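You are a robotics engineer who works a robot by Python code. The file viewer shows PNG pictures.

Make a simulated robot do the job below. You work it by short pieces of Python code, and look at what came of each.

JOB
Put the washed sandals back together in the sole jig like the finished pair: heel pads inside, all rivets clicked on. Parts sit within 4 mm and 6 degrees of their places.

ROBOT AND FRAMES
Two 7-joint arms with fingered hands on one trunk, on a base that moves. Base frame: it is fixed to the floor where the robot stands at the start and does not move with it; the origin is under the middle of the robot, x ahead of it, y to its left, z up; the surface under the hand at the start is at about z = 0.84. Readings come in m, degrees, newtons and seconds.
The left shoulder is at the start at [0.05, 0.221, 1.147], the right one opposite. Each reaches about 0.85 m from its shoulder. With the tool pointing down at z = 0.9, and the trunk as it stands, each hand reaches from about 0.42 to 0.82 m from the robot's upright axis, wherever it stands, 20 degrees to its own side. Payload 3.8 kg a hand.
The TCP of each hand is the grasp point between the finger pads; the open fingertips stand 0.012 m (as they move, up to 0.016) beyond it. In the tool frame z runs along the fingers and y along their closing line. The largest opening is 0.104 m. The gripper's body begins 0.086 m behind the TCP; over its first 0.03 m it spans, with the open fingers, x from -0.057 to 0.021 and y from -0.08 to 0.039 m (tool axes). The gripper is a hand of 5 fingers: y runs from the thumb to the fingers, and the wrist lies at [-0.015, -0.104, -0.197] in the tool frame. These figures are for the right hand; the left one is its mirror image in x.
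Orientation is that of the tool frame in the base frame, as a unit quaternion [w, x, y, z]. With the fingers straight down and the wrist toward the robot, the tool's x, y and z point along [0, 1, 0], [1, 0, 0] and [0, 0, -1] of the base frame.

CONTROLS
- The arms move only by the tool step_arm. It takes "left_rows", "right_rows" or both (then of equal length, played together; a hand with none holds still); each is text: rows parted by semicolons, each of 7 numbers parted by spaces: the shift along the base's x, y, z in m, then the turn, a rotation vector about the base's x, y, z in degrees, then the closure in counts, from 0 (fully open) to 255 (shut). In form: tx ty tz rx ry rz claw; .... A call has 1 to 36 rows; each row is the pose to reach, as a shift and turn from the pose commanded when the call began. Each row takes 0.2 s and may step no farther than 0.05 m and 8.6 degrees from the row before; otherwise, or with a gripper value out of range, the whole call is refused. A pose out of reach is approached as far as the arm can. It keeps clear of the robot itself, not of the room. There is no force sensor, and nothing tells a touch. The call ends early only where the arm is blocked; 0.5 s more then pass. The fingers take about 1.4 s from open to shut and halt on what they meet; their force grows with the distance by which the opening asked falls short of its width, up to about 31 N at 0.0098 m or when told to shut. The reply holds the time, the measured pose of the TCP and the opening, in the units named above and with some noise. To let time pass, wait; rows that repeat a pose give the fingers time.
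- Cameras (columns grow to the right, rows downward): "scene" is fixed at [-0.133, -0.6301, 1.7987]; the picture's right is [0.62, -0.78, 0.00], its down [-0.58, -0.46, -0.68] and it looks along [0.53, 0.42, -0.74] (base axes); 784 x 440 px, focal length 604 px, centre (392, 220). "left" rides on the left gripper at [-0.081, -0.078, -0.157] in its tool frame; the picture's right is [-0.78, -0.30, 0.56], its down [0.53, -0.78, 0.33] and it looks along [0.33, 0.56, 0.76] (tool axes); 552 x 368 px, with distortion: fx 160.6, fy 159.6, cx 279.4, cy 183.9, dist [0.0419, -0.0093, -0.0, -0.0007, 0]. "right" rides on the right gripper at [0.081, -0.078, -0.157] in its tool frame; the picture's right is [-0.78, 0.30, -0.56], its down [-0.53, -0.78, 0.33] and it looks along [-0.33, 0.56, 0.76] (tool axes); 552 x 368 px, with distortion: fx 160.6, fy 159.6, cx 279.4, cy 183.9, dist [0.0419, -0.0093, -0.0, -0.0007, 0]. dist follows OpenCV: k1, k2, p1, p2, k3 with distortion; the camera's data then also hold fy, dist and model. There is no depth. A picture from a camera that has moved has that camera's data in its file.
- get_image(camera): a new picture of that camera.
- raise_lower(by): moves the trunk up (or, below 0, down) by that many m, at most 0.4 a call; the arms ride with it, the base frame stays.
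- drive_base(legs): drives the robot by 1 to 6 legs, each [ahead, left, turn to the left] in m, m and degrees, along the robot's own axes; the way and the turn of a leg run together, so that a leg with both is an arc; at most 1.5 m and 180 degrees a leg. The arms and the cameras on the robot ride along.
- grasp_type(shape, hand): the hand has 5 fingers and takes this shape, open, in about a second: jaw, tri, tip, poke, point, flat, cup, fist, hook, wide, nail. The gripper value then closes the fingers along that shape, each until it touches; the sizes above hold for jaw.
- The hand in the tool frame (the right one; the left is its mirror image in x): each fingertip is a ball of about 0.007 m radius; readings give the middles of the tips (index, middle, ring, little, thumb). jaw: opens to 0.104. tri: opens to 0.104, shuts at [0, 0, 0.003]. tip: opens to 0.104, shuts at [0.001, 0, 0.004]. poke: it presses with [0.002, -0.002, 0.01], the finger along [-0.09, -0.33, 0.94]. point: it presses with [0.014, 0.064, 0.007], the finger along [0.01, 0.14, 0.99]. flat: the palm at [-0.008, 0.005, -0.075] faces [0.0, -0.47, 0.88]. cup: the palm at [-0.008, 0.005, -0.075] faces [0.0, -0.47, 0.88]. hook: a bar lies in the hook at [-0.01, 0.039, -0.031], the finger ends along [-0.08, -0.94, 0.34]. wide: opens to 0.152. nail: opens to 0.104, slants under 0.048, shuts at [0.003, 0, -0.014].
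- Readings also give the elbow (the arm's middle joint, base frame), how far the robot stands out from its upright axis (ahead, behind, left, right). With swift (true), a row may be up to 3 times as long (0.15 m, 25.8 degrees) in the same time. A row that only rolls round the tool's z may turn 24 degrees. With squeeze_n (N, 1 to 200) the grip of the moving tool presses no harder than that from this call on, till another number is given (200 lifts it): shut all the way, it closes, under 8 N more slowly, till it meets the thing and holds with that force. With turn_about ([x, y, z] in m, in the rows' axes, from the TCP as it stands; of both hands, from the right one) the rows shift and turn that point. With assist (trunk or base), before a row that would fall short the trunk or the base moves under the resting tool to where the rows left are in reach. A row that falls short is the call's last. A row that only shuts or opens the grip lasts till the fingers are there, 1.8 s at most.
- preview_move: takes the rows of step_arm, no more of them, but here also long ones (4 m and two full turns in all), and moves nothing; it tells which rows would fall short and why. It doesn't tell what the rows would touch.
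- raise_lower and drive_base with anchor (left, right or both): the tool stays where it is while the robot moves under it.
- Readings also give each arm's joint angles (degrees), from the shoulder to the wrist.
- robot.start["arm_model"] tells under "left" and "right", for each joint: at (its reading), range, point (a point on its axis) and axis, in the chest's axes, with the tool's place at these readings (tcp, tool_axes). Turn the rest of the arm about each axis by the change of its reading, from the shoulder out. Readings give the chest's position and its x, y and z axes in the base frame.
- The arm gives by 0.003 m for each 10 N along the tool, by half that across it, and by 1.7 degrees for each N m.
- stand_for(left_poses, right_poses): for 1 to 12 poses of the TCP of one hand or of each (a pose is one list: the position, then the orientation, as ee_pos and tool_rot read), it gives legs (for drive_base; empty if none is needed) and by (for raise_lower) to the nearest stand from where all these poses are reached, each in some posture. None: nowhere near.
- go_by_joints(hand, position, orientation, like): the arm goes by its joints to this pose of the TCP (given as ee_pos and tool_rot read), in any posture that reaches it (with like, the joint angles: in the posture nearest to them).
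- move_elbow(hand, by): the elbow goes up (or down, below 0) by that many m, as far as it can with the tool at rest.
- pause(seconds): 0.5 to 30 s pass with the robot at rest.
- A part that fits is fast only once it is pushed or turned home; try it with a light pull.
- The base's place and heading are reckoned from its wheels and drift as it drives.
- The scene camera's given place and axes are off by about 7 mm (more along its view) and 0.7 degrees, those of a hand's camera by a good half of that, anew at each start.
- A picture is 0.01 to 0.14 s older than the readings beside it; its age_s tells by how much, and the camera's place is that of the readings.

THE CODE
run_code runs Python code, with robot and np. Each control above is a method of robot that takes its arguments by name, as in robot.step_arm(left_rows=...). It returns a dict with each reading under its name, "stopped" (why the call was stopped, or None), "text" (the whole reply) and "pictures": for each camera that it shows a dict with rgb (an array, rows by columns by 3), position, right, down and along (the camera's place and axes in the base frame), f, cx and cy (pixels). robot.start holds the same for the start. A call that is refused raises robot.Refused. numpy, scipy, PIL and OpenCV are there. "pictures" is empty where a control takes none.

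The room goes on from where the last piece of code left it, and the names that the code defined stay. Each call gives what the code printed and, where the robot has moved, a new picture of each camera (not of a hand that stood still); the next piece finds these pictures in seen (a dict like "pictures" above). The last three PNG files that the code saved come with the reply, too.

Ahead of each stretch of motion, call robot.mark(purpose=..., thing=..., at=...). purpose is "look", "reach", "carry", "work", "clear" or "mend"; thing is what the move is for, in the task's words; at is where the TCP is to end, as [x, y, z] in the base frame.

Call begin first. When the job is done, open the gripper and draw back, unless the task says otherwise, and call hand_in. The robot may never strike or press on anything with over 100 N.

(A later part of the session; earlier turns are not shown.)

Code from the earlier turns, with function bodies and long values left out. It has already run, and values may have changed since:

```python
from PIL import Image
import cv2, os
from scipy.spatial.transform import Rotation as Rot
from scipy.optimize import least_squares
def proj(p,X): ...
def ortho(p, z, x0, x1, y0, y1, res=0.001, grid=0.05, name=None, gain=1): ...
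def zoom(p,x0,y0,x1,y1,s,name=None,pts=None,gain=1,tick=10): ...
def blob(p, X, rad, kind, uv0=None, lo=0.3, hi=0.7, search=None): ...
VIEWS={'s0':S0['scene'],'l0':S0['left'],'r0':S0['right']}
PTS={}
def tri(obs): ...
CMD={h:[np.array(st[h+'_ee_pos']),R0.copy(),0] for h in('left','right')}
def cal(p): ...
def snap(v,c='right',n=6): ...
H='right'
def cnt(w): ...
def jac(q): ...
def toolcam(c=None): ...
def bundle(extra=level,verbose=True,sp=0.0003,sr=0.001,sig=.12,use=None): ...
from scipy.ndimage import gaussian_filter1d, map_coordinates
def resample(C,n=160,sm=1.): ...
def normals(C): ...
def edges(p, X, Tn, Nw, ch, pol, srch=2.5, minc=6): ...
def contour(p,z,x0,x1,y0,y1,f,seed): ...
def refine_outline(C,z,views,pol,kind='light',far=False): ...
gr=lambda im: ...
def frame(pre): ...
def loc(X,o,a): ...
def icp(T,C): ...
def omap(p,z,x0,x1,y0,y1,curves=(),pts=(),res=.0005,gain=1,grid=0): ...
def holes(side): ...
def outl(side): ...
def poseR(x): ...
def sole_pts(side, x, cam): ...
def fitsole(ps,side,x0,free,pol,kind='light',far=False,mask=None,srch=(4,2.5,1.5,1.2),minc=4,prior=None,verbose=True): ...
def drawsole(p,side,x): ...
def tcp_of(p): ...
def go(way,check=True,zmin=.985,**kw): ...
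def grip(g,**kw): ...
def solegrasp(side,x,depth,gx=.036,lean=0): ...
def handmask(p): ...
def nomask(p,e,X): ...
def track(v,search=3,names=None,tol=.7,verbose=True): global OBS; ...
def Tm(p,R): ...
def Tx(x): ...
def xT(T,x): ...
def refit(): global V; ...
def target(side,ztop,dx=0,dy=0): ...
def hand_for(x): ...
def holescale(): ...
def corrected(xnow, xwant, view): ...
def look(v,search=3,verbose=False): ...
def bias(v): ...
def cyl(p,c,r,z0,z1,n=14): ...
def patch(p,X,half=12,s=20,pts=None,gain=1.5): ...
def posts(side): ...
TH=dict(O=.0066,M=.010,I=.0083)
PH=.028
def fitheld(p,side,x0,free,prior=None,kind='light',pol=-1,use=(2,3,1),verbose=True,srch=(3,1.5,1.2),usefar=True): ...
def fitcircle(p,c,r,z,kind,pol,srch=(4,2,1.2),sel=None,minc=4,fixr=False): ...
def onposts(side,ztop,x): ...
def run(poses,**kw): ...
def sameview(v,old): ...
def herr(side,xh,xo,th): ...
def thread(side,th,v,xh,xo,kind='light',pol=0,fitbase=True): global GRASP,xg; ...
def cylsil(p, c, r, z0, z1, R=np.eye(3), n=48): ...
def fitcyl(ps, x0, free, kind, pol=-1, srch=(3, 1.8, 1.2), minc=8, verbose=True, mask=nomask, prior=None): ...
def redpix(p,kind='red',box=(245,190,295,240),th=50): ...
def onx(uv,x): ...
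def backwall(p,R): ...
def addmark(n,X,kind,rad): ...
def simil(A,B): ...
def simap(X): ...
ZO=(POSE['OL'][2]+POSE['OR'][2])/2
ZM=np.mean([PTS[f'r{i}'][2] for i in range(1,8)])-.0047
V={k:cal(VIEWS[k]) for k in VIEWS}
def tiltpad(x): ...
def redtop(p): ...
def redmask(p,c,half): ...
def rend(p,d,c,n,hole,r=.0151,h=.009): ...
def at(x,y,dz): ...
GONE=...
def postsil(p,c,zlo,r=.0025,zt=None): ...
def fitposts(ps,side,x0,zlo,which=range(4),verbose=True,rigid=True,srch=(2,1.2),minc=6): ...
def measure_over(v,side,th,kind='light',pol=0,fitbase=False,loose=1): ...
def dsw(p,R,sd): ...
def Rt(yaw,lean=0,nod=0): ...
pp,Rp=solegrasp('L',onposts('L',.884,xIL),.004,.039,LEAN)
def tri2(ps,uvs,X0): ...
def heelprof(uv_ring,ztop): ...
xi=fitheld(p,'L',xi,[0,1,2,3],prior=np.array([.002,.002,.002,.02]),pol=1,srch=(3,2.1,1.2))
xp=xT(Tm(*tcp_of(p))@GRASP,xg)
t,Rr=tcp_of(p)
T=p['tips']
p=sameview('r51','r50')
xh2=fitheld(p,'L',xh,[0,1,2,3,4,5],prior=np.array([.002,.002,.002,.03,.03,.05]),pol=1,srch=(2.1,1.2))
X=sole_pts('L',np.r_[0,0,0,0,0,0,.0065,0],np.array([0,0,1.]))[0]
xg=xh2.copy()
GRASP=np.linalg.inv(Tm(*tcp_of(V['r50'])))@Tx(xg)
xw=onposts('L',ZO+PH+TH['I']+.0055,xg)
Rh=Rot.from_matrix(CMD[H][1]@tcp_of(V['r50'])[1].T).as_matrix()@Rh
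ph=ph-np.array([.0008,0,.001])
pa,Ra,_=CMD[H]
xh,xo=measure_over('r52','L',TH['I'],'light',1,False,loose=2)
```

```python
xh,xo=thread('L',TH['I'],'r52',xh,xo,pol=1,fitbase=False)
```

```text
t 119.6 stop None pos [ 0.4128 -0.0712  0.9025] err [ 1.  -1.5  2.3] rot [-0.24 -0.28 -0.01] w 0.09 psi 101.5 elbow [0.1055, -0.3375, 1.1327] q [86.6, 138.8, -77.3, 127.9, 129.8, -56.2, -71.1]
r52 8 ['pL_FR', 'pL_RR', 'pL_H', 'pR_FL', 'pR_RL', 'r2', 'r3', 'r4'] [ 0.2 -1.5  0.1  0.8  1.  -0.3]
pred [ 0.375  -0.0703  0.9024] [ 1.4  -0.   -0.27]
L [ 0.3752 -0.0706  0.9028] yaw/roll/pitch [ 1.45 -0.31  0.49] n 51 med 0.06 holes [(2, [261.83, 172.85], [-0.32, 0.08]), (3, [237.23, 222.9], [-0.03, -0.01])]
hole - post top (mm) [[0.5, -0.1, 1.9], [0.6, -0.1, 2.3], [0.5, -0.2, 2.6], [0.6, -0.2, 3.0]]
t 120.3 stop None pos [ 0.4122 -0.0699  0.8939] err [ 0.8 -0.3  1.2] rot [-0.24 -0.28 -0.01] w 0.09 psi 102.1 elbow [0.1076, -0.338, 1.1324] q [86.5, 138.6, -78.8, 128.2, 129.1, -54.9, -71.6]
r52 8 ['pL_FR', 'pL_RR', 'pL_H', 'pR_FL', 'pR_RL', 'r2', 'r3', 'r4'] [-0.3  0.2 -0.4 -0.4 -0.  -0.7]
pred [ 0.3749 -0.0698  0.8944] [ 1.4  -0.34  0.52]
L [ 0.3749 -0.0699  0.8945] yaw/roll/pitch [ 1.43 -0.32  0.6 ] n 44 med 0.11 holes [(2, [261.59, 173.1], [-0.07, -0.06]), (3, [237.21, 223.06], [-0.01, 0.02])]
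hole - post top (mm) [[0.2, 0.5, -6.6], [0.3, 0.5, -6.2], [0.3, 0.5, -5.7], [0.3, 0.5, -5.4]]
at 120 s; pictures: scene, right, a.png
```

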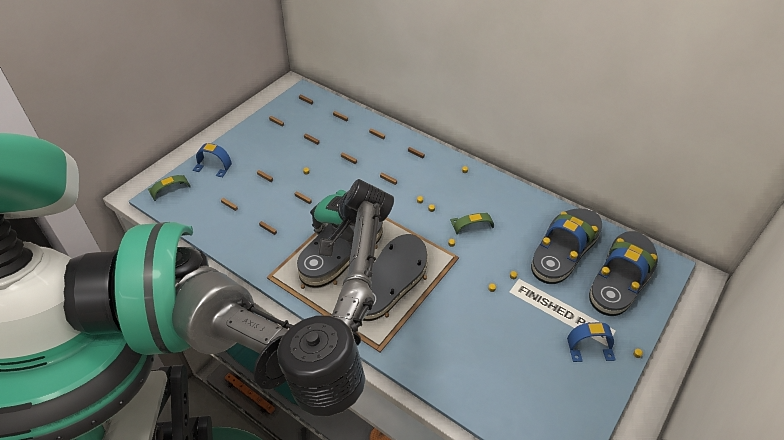

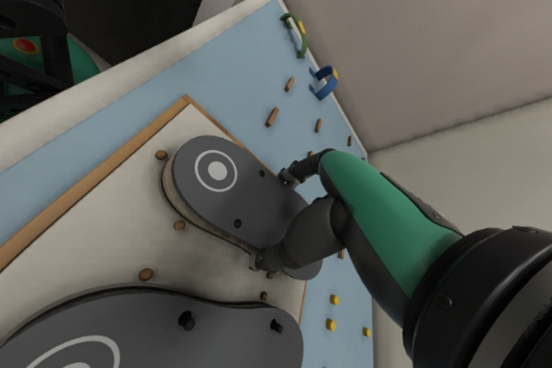

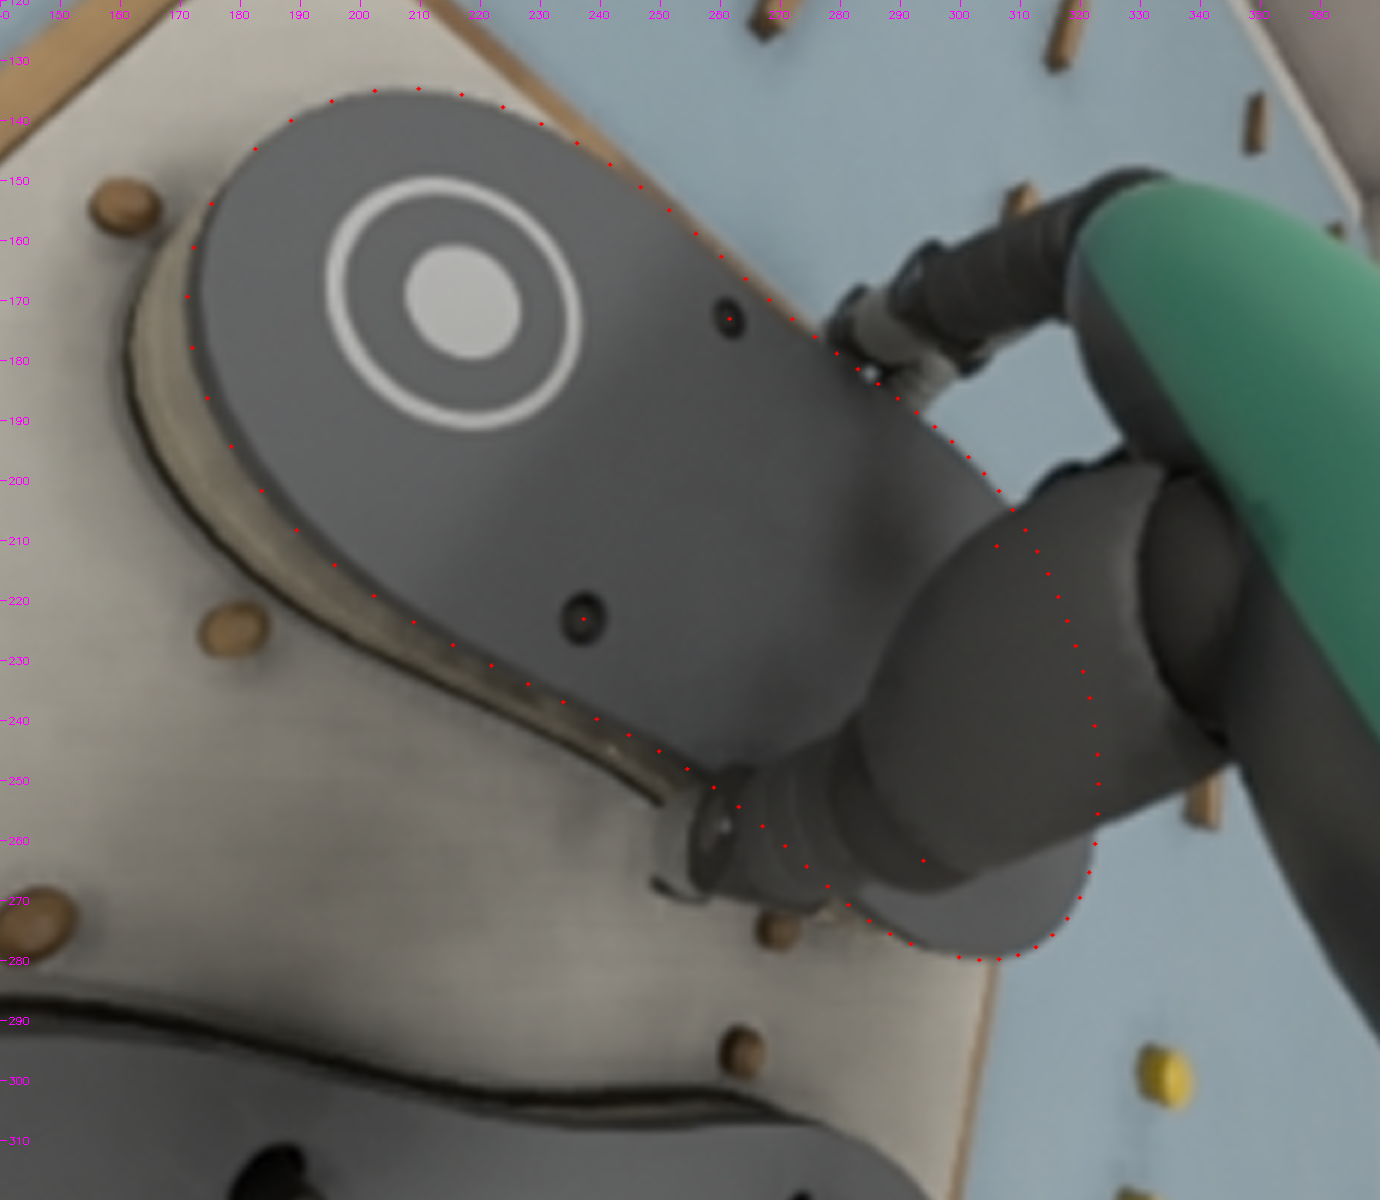

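```python
pa,Ra,g=CMD[H]
run([(pa+[0,-.0003,-.005],Ra,255),(pa+[0,-.0003,-.009],Ra,255)])
robot.mark(purpose='clear',thing='left insole',at=list(CMD[H][0].round(3)))
grip(cnt(.101))
p=look('r53',verbose=True); xi=fitheld(p,'L',onposts('L',.8845,xh),[0,1,2,3,4,5],prior=np.array([.001,.001,.002,.006,.008,.008]),pol=1,srch=(2.1,1.2),use=())
zoom(p,140,120,370,320,6,'a.png',gain=1.3,pts=drawsole(p,'L',xi))
a=zoom(V['r37'],0,0,552,368,2.5,'b.png',gain=1.2)
a=zoom(cal(VIEWS['r3']),0,0,552,368,2.5,'c.png',gain=1.2)
```

```text
t 120.9 stop None pos [ 0.4133 -0.0697  0.8846] err [1.9 0.2 0.9] rot [-0.24 -0.28 -0.01] w 0.09 psi 102.6 elbow [0.106, -0.3351, 1.1315] q [86.5, 138.2, -80.5, 128.1, 128.5, -53.7, -72.4]
t 123.2 stop None pos [ 0.4136 -0.07    0.8849] err [ 2.2 -0.1  1.2] rot [-0.24 -0.39 -0.01] w 0.0984 psi 102.6 elbow [0.106, -0.3351, 1.1315] q [86.5, 138.3, -80.4, 128.1, 128.5, -53.7, -72.3]
r53 7 ['pL_RR', 'pL_H', 'pR_FL', 'pR_RL', 'r2', 'r3', 'r4'] [ 0.1  0.   0.6  0.   1.2 -1.5]
L [ 0.3753 -0.071   0.8838] yaw/roll/pitch [ 1.43 -0.08 -0.11] n 59 med 0.08 holes []
at 123 s; pictures: scene, right, a.png, b.png, c.png
```

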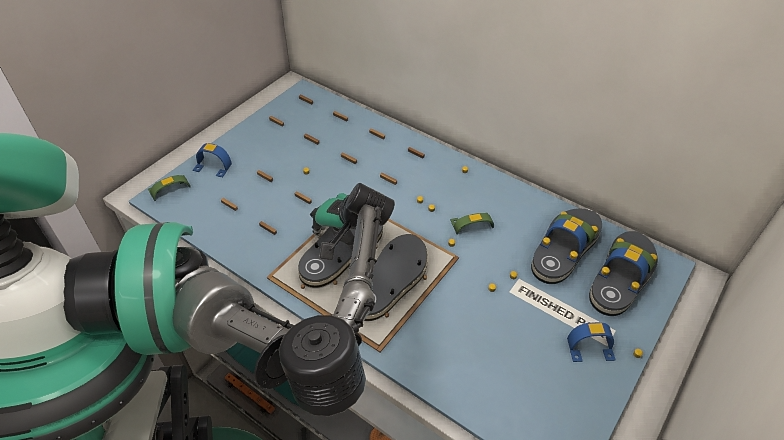

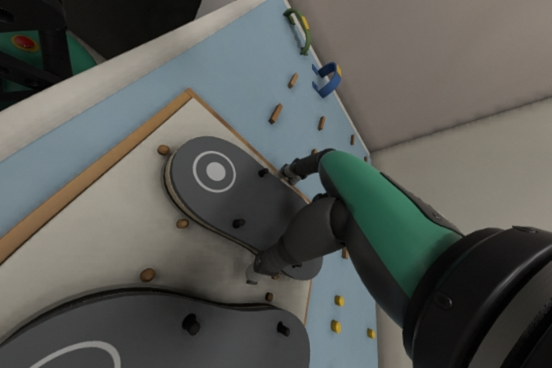

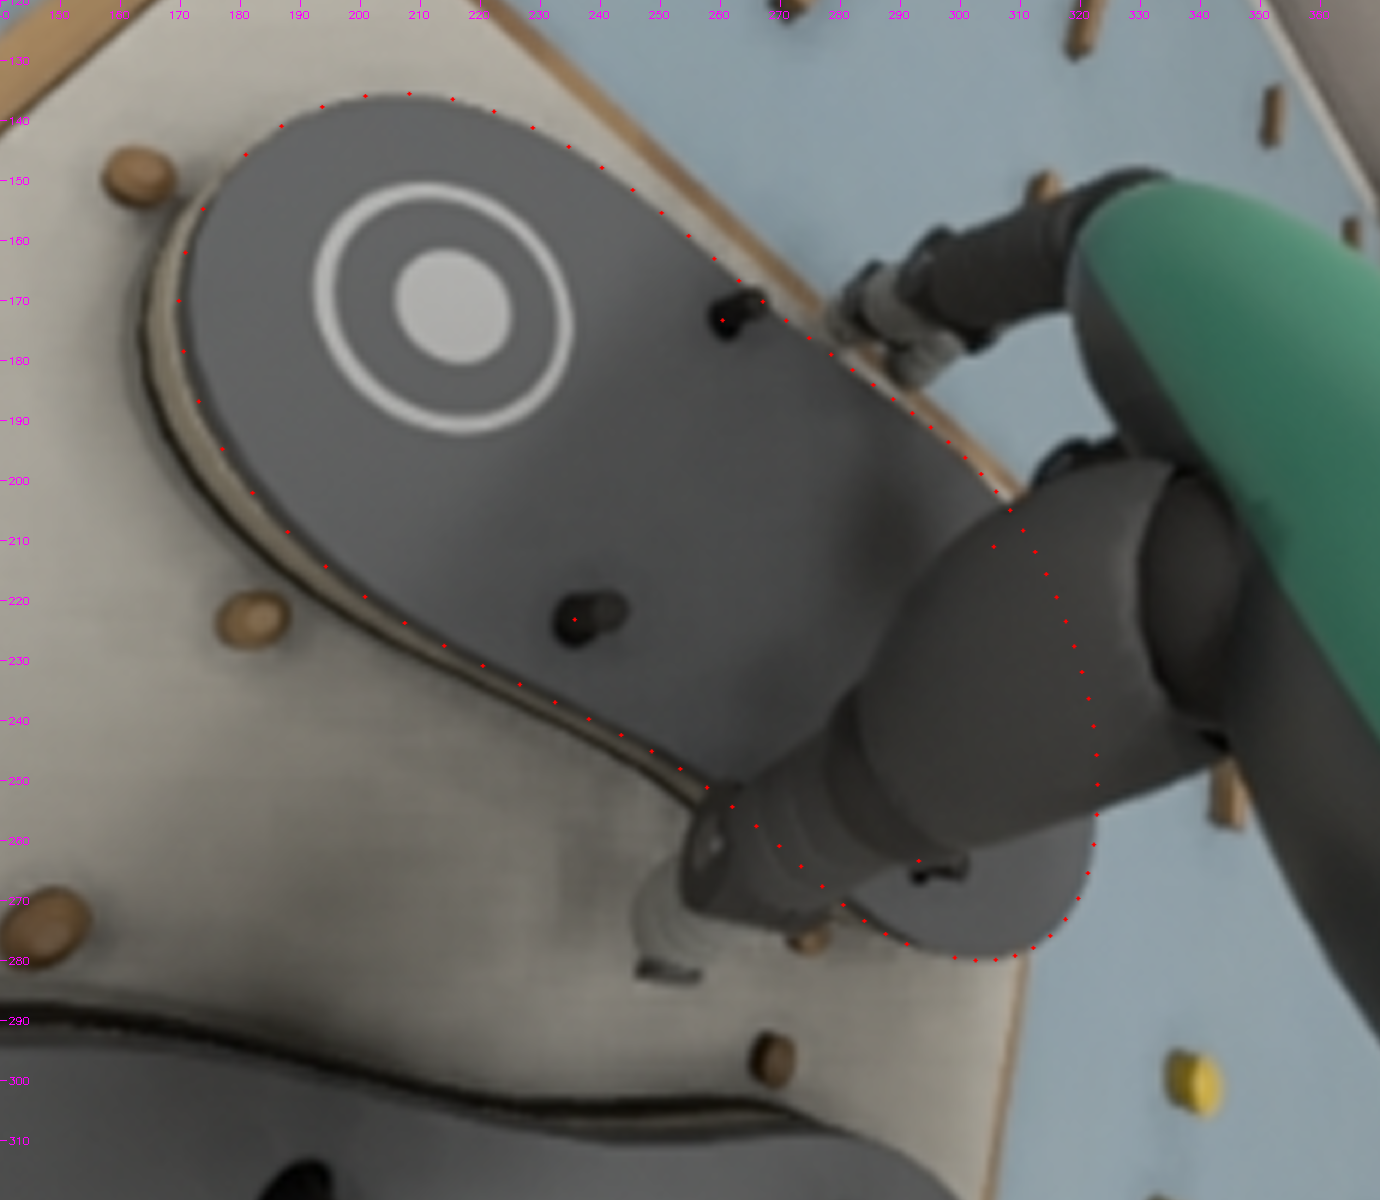

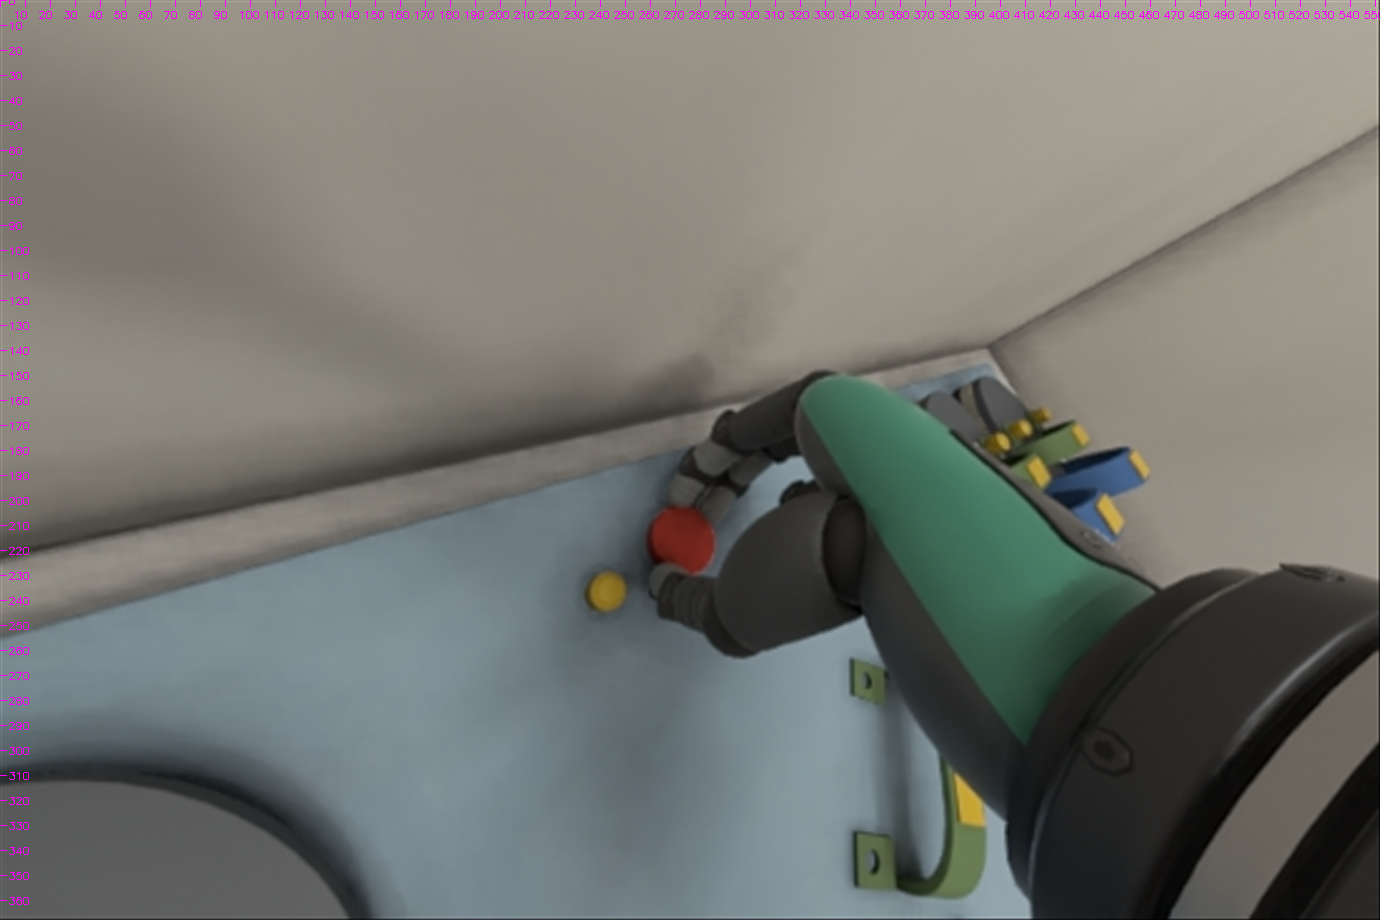

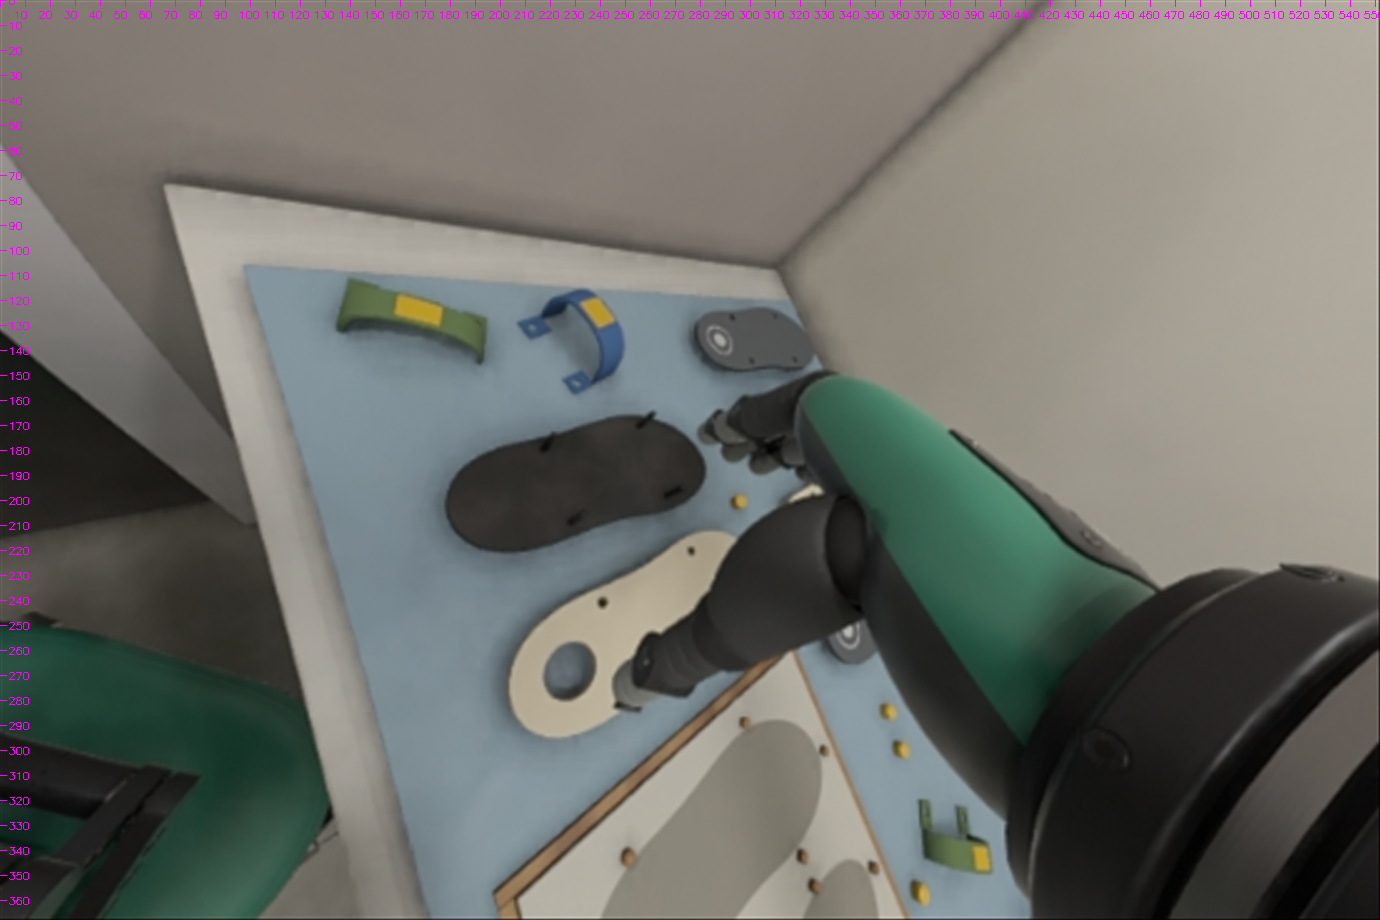

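```python
ZI=.884
def crop(v,X,r=.06,size=440,gain=1.25,pts=None):
    p=v if isinstance(v,dict) else cal(VIEWS[v]); uv=proj(p,np.array(X,float)); 
    E=proj(p,np.array(X)+r*np.array([[1,0,0],[-1,0,0],[0,1,0],[0,-1,0],[0,0,.6],[0,0,-.6]])); w=int(np.abs(E-uv).max()+1)
    s=size/(2*w); M=np.array([[s,0,size/2-uv[0]*s],[0,s,size/2-uv[1]*s]])
    im=cv2.warpAffine(p['rgb'],M,(size,size),flags=cv2.INTER_CUBIC); im=(255*(im/255.)**(1/gain)).astype(np.uint8)
    if pts is not None:
        for u in np.reshape(pts,(-1,2)):
            a=M@np.r_[u,1]; cv2.circle(im,(int(a[0]*16),int(a[1]*16)),14,(255,0,0),-1,cv2.LINE_AA,4)
    cv2.putText(im,str(p.get('id','')),(4,14),0,.5,(255,0,255),1)
    return im
def sheet(ims,name,n=3):
    ims=list(ims)
    while len(ims)%n: ims.append(np.zeros_like(ims[0]))
    Image.fromarray(np.vstack([np.hstack(ims[i:i+n]) for i in range(0,len(ims),n)])).save(name)
sheet([crop(v,(.645,-.235,.865)) for v in('s43','r37','r36','r46','r32','r0')],'a.png')
sheet([crop(v,(.325,.33,.865)) for v in('s43','r3','r5','r7','r19','l1')],'b.png')
sheet([crop(v,(.42,.33,.875)) for v in('s43','r3','r2','r19','r53','l1')],'c.png')
```

```text
at 123 s; pictures: a.png, b.png, c.png
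```

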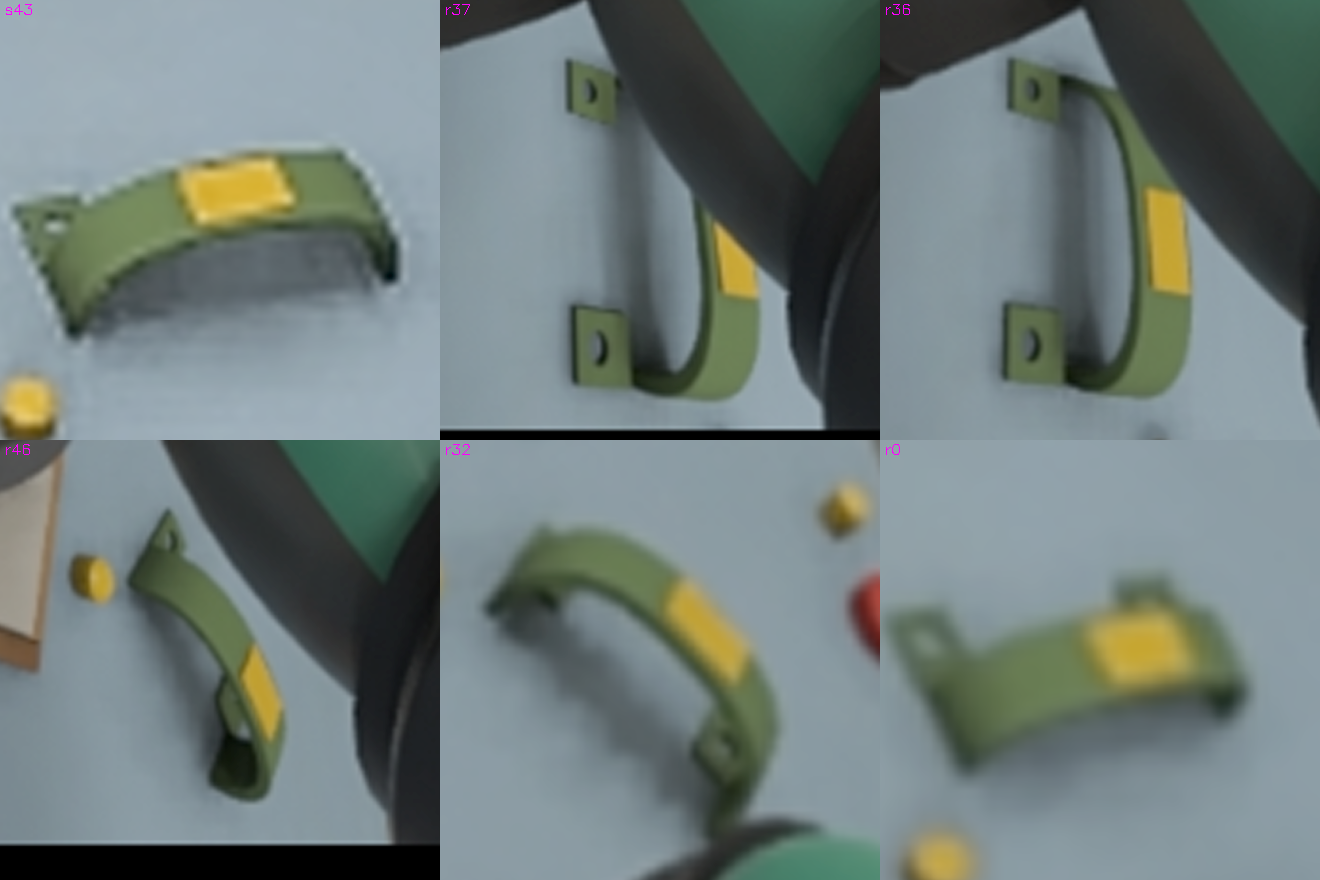

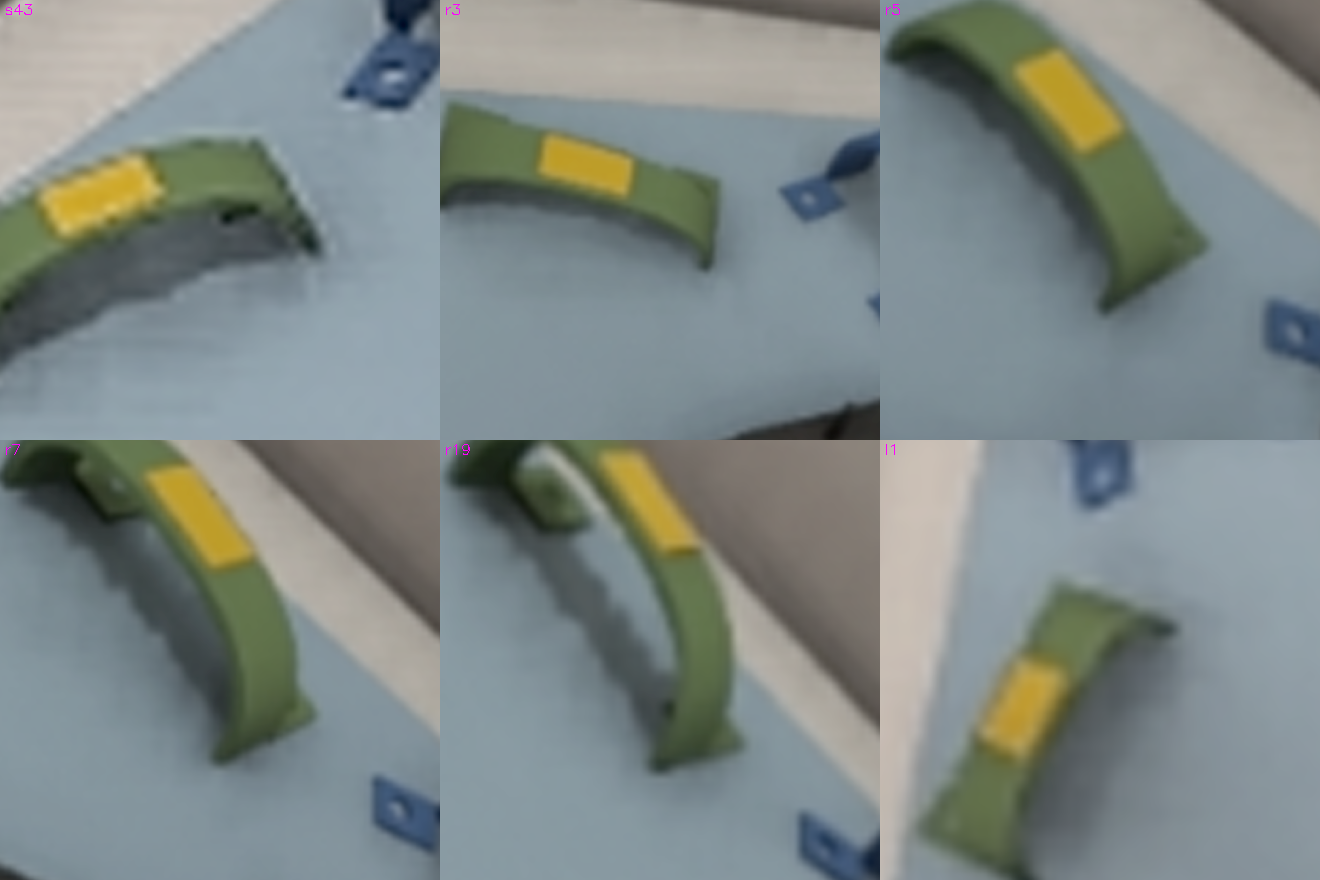

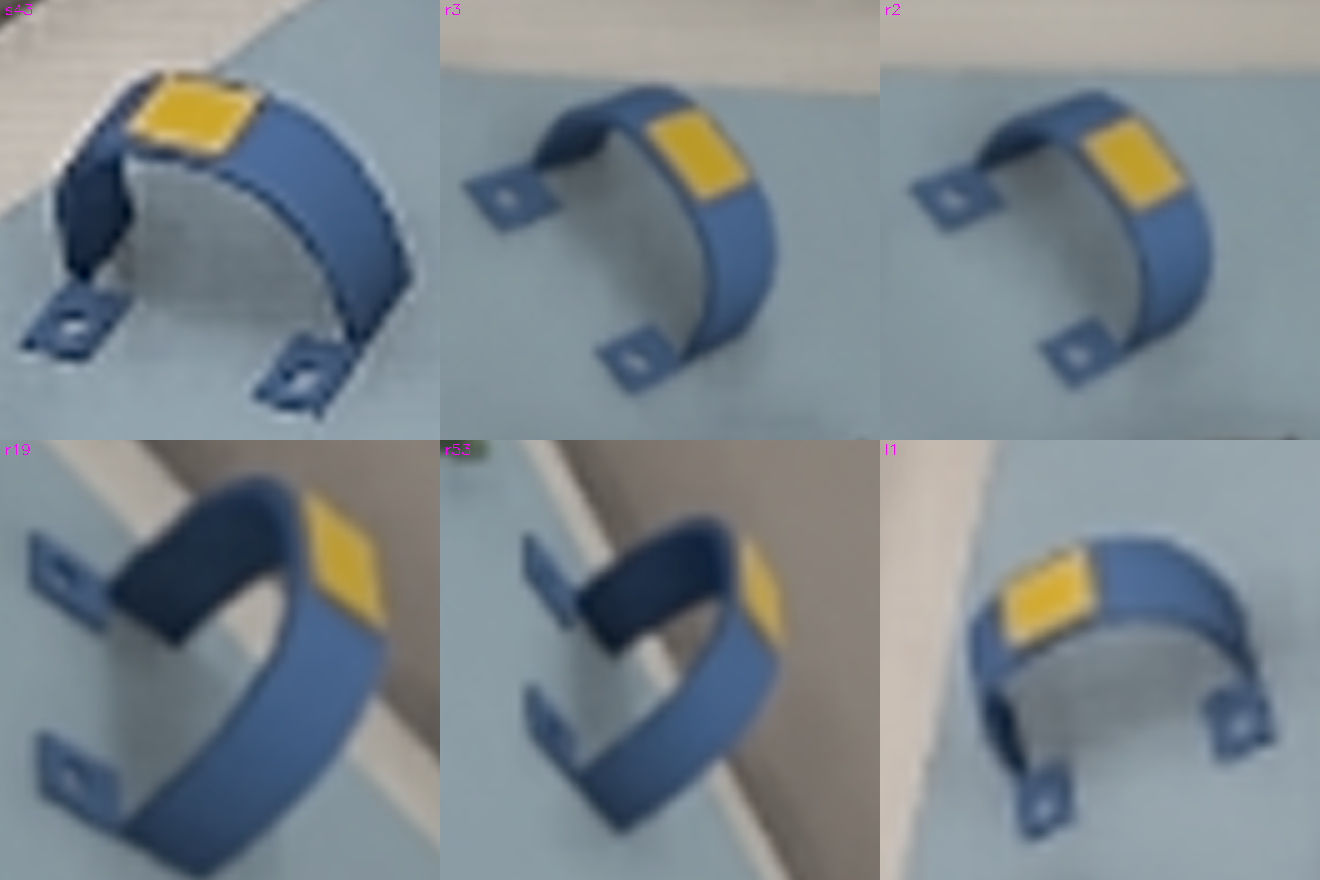

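```python
ims=[]
for v,z,c in (('r36',.8535,(.655,-.225)),('s43',.8535,(.655,-.225)),('s43',.8535,(.41,.33)),('r3',.8535,(.41,.33)),('s43',.8535,(.52,-.56)),('r7',.8535,(.31,.335))):
    ims.append(ortho(cal(VIEWS[v]),z,c[0]-.06,c[0]+.06,c[1]-.06,c[1]+.06,res=.00025,grid=.02,gain=1.2)[:480,:480])
sheet(ims,'a.png')
for nm,X,vs in (('gR',(.64,-.24,.883),('s43','r36','r46','r32','r0')),('gL',(.305,.33,.883),('s43','r3','r5','r7','r19')),('bL',(.425,.333,.905),('s43','r3','r2','r19')),('bR',(.53,-.55,.905),('s43','r1'))):
    ob=[(cal(VIEWS[v]),blob(cal(VIEWS[v]),X,.011,'yel',search=6)) for v in vs]; ob=[o for o in ob if o[1] is not None]
    print(nm,len(ob),tri(ob))
```

```text
gR 5 (array([ 0.63996313, -0.24072287,  0.88179517]), np.float64(0.609184084174899))
gL 5 (array([0.30348199, 0.33813885, 0.88292821]), np.float64(0.1368632949351536))
bL 4 (array([0.42235907, 0.33292627, 0.90363927]), np.float64(0.17822891308318844))
Traceback (most recent call last):
  File "code109", line 8, in <module>
    print(nm,len(ob),tri(ob))
                     ~~~^^^^
  File "code6", line 6, in tri
    X=np.linalg.solve(A,b)
numpy.linalg.LinAlgError: Singular matrix
at 123 s; pictures: a.png
```

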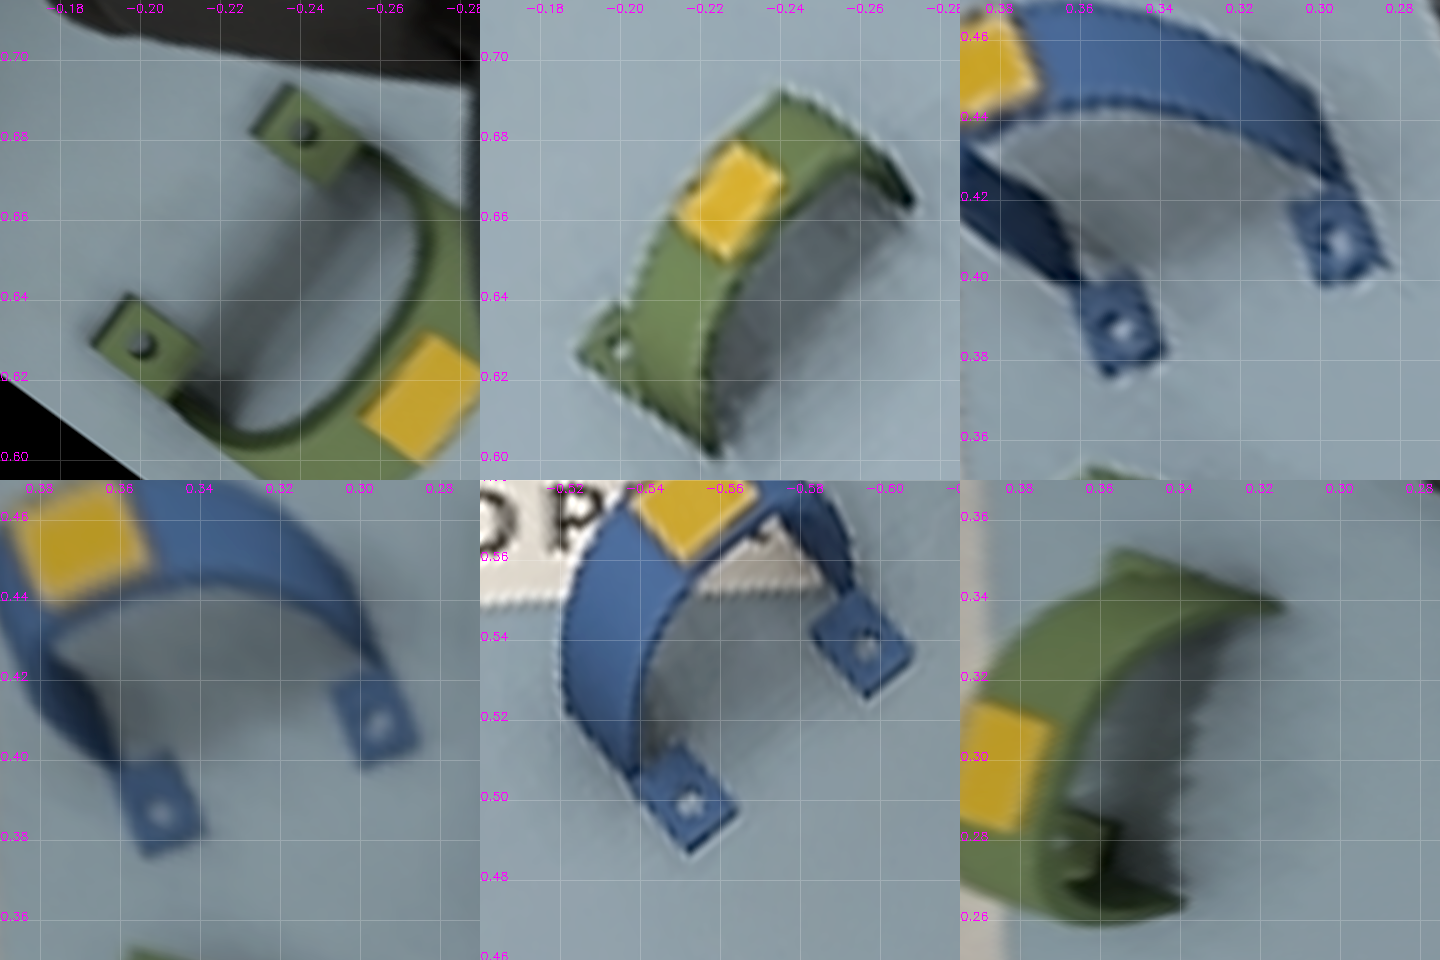

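```python
SP={'g':dict(hy=.0335,xb=-.0252,w=.021,a=.0395,b=.028,z0=0.,t=.003,n=2.,f1=.009,f2=-.0145,fi=.008,fo=.008,tf=.002,bl=.025,bw=.017,bt=.001,rh=.0036),
    'b':dict(hy=.0295,xb=.0258,w=.025,a=.036,b=.0495,z0=0.,t=.003,n=2.,f1=-.010,f2=.0135,fi=.008,fo=.008,tf=.002,bl=.025,bw=.021,bt=.001,rh=.0036)}
def archpt(P,th,s):
    c,sn=np.cos(th),np.sin(th); e=2/P['n']
    return np.sign(c)*np.abs(c)**e*(P['a']+s*P['t']/2), P['z0']+np.abs(sn)**e*(P['b']+s*P['t']/2)
def strap_geom(P,campos):
    # polygons (for the mask) and edge samples in the strap frame
    polys=[]; EX=[]; ET=[]; EK=[]
    th=np.linspace(0,np.pi,33); x0,x1=P['xb']-P['w']/2,P['xb']+P['w']/2
    O=np.stack(archpt(P,th,1),1); I=np.stack(archpt(P,th,-1),1)
    for i in range(32):
        polys.append(np.array([[x,*Q[j]] for x in(x0,x1) for Q in(O,I) for j in(i,i+1)]))
    def line(A,B,n,k):
        A=np.array(A); B=np.array(B); t=(np.arange(n)+.5)/n; t=.5+(t-.5)*.8
        EX.append(A+t[:,None]*(B-A)); ET.append(np.tile((B-A)/(np.linalg.norm(B-A)+1e-12),(n,1))); EK.extend([k]*n)
    tm=np.linspace(.06,np.pi-.06,46)
    for s in(1,-1):
        Q=np.stack(archpt(P,tm,s),1); D=np.stack(archpt(P,tm+.01,s),1)-np.stack(archpt(P,tm-.01,s),1); D/=np.linalg.norm(D,axis=1,keepdims=True)
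        for x in(x0,x1): EX.append(np.c_[np.full(len(tm),x),Q]); ET.append(np.c_[np.zeros(len(tm)),D]); EK.extend([0]*len(tm))
    for j in(0,-1):
        for Q in(O,I): line([x0,*Q[j]],[x1,*Q[j]],6,0)
    # tangent lines of the outer face
    tt=np.linspace(0,np.pi,181); Q=np.stack(archpt(P,tt,1),1); ang=np.unwrap(np.arctan2(Q[:,0]-campos[1],campos[2]-Q[:,1]))
    for j in(ang.argmin(),ang.argmax()): line([x0,*Q[j]],[x1,*Q[j]],6,0)
    for sg in(1,-1):
        ya,yb=sg*(P['hy']-P['fi']),sg*(P['hy']+P['fo']); xa,xc=P['f1'],P['f2']
        polys.append(np.array([[x,y,z] for x in(xa,xc) for y in(ya,yb) for z in(0,P['tf'])]))
        for z in(0,P['tf']):
            line([xa,ya,z],[xa,yb,z],5,1); line([xc,ya,z],[xc,yb,z],5,1); line([xa,ya,z],[xc,ya,z],7,1); line([xa,yb,z],[xc,yb,z],7,1)
    zt=P['z0']+P['b']+P['t']/2+P['bt']; bx=(P['xb']-P['bw']/2,P['xb']+P['bw']/2); by=(-P['bl']/2,P['bl']/2)
    buck=np.array([[x,y,z] for x in bx for y in by for z in(zt,zt-P['bt'])])
    for z in(zt,zt-P['bt']):
        for x in bx: line([x,by[0],z],[x,by[1],z],7,2)
        for y in by: line([bx[0],y,z],[bx[1],y,z],6,2)
    return polys,buck,np.vstack(EX),np.vstack(ET),np.array(EK)
def strap_edges(p,P,x,srch=2.,usehand=True,minc=9,extra=None):
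    R=poseR(x); W=lambda X:X@R.T+x[:3]; cp_=R.T@(p['position']-x[:3])
    polys,buck,X,T,K=strap_geom(P,cp_); uv=proj(p,W(X)); t=proj(p,W(X+T*1e-3))-uv; tl=np.linalg.norm(t,axis=1); t/=tl[:,None]+1e-12; n=np.c_[t[:,1],-t[:,0]]
    S=10; lo=np.floor(uv.min(0))-8; sz=((np.ceil(uv.max(0))+8-lo)*S).astype(int)
    M=np.zeros((sz[1],sz[0]),np.uint8); B=M.copy()
    for Q in polys: cv2.fillConvexPoly(M,cv2.convexHull(np.round((proj(p,W(Q))-lo)*S).astype(np.int32)),1)
    cv2.fillConvexPoly(B,cv2.convexHull(np.round((proj(p,W(buck))-lo)*S).astype(np.int32)),1); M|=B
    at=lambda A,u:A[np.round((u[:,1]-lo[1])*S).astype(int),np.round((u[:,0]-lo[0])*S).astype(int)]>0
    ok=np.zeros(len(X),bool)
    for sg in(1,-1):
        o=np.where(K==2,~at(B,uv+sg*n*.2)&at(B,uv-sg*n*.3)&at(B,uv-sg*n*2),~at(M,uv+sg*n*.2)&~at(M,uv+sg*n*1.2)&~at(M,uv+sg*n*2.4)&at(M,uv-sg*n*.3)&at(M,uv-sg*n*1.2)&at(M,uv-sg*n*2)&~at(B,uv-sg*n*1.5))
        n[o&~ok]*=sg; ok|=o
    ok&=tl>.15
    f=p.get('f32',p['rgb'].astype(np.float32)); s=np.arange(-srch-1.5,srch+1.51,.1); idx=np.where(ok)[0]; prof=0
    for k in(-.6,0,.6):
        G=uv[idx,None,:]+n[idx,None,:]*s[None,:,None]+t[idx,None,:]*k
        prof=prof+cv2.remap(f,G[...,0].astype('f4'),G[...,1].astype('f4'),cv2.INTER_CUBIC,borderMode=cv2.BORDER_REPLICATE)/3
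    own=np.array([-.2,1,-.8]) if P['xb']<0 else np.array([-.8,-.1,.9]); own=own-.12
    d=np.where((K[idx]==2)[:,None],np.array([.6,.4,-1.]),own); c=(prof*d[:,None,:]).sum(-1)
    g=(c[:,:-14]-c[:,14:]); ss=s[7:-7]; g=gaussian_filter1d(g,2,axis=1); g[:,np.abs(ss)>srch+.2]=-99; i=g.argmax(1); kk=np.arange(len(idx))
    a,b,cc=g[kk,i-1],g[kk,i],g[kk,i+1]; good=(a>-99)&(cc>-99)&(b>minc); off=ss[i]+.1*np.clip(.5*(a-cc)/(a-2*b+cc-1e-9),-1,1)
    e=uv[idx]+n[idx]*off[:,None]; Hh,Ww=f.shape[:2]; good&=(e[:,0]>3)&(e[:,0]<Ww-4)&(e[:,1]>3)&(e[:,1]<Hh-4)
    if usehand and p['name']=='right': good&=nomask(p if 'tips' in p else VIEWS['r47'],e,None)
    if extra is not None: good&=extra(p,e,W(X[idx]))
    return idx[good],e[good],n[idx][good],cp_
from scipy.ndimage import gaussian_filter1d
def fitstraps(jobs,P,keys=(),free=(0,1,3),srchs=(3,2,1.2,1.2),prior=None,verbose=True,**kw):
    # jobs: list of (views,pose)
    P=dict(P); xs=[np.array(j[1][:6],float) for j in jobs]; free=list(free); nf=len(free); P0=dict(P); x00=[x.copy() for x in xs]
    for sr in srchs:
        D=[(k,p,*strap_edges(p,P,xs[k],sr,**kw)) for k,j in enumerate(jobs) for p in j[0]]
        def unpack(v):
            ys=[x.copy() for x in xs]
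            for k,y in enumerate(ys): y[free]=v[k*nf:k*nf+nf]
            return ys,dict(P,**dict(zip(keys,v[len(xs)*nf:])))
        G0=None if keys else [strap_geom(P,d[5])[2] for d in D]
        def f(v):
            ys,Q=unpack(v); r=[]
            for m,(k,p,idx,e,n,cp_) in enumerate(D):
                X=(strap_geom(Q,cp_)[2] if keys else G0[m])[idx]; r.append(((proj(p,X@poseR(ys[k]).T+ys[k][:3])-e)*n).sum(1)/.25)
            r.append(np.array([(Q[k]-P0[k])/(.3 if k=='n' else .002) for k in keys]))
            if prior is not None: r+=[(y[free]-x0[free])/prior for y,x0 in zip(ys,x00)]
            return np.concatenate(r)
        s=least_squares(f,np.r_[np.concatenate([x[free] for x in xs]),[P[k] for k in keys]],loss='cauchy',f_scale=max(1,sr/1.2),x_scale='jac',max_nfev=15); xs,P=unpack(s.x)
    if verbose:
        N=sum(len(d[2]) for d in D); sd=np.sqrt(np.linalg.pinv(s.jac.T@s.jac).diagonal())
        for k,x in enumerate(xs): print('strap',x[:3].round(4),np.degrees(x[3:6]).round(2),'n',[len(d[2]) for d in D if d[0]==k],'sd',(sd[k*nf:k*nf+nf]*1e3).round(1))
        print('med px',(np.median(np.abs(s.fun[:N]))*.25).round(2),{k:round(float(P[k])*(1 if k=='n' else 1e3),2) for k in keys})
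    return xs,P
def strapdraw(p,P,x,**kw):
    idx,e,n,cp_=strap_edges(p,P,x,1.2,**kw); X=np.vstack([strap_geom(P,cp_)[2][idx],[[0,P['hy'],P['tf']],[0,-P['hy'],P['tf']]]]); return proj(p,X@poseR(x).T+x[:3])
CV=lambda *a:[cal(VIEWS[v]) for v in a]
ST={'gR':np.r_[.6555,-.2208,ZM,np.radians(52.6),0,0],'gL':np.r_[.3079,.3629,ZM,np.radians(80),0,0],'bL':np.r_[.3988,.3223,ZM,np.radians(21.5),0,0],'bR':np.r_[.519,-.5748,ZM,np.radians(42),0,0]}
KEYS=('xb','w','a','b','t','n','f1','f2','fi','fo','bl','bw','bt')
vg=(('s43','r37','r36','r46','r32'),('s43','r3','r5','r7','r19'))
xs,Pg=fitstraps([(CV(*vg[0]),ST['gR']),(CV(*vg[1]),ST['gL'])],SP['g'],KEYS,free=(0,1,2,3))
sheet([crop(p,xs[k][:3]+poseR(xs[k])@[-.015,0,.015],pts=strapdraw(p,Pg,xs[k])) for k in(0,1) for p in CV(*vg[k])][:9],'a.png')
```

```text
strap [ 0.6552 -0.2209  0.8508] [52.59  0.    0.  ] n [143, 101, 148, 132, 124] sd [0.8 1.  0.1 1.7]
strap [0.3118 0.3618 0.8517] [71.43  0.    0.  ] n [145, 129, 114, 115, 134] sd [0.4 1.2 0.1 2. ]
med px 0.15 {'xb': -24.6, 'w': 20.88, 'a': 39.25, 'b': 29.67, 't': 3.78, 'n': 2.58, 'f1': 8.43, 'f2': -14.52, 'fi': 8.66, 'fo': 8.19, 'bl': 24.02, 'bw': 16.05, 'bt': 0.65}
at 123 s; pictures: a.png
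```

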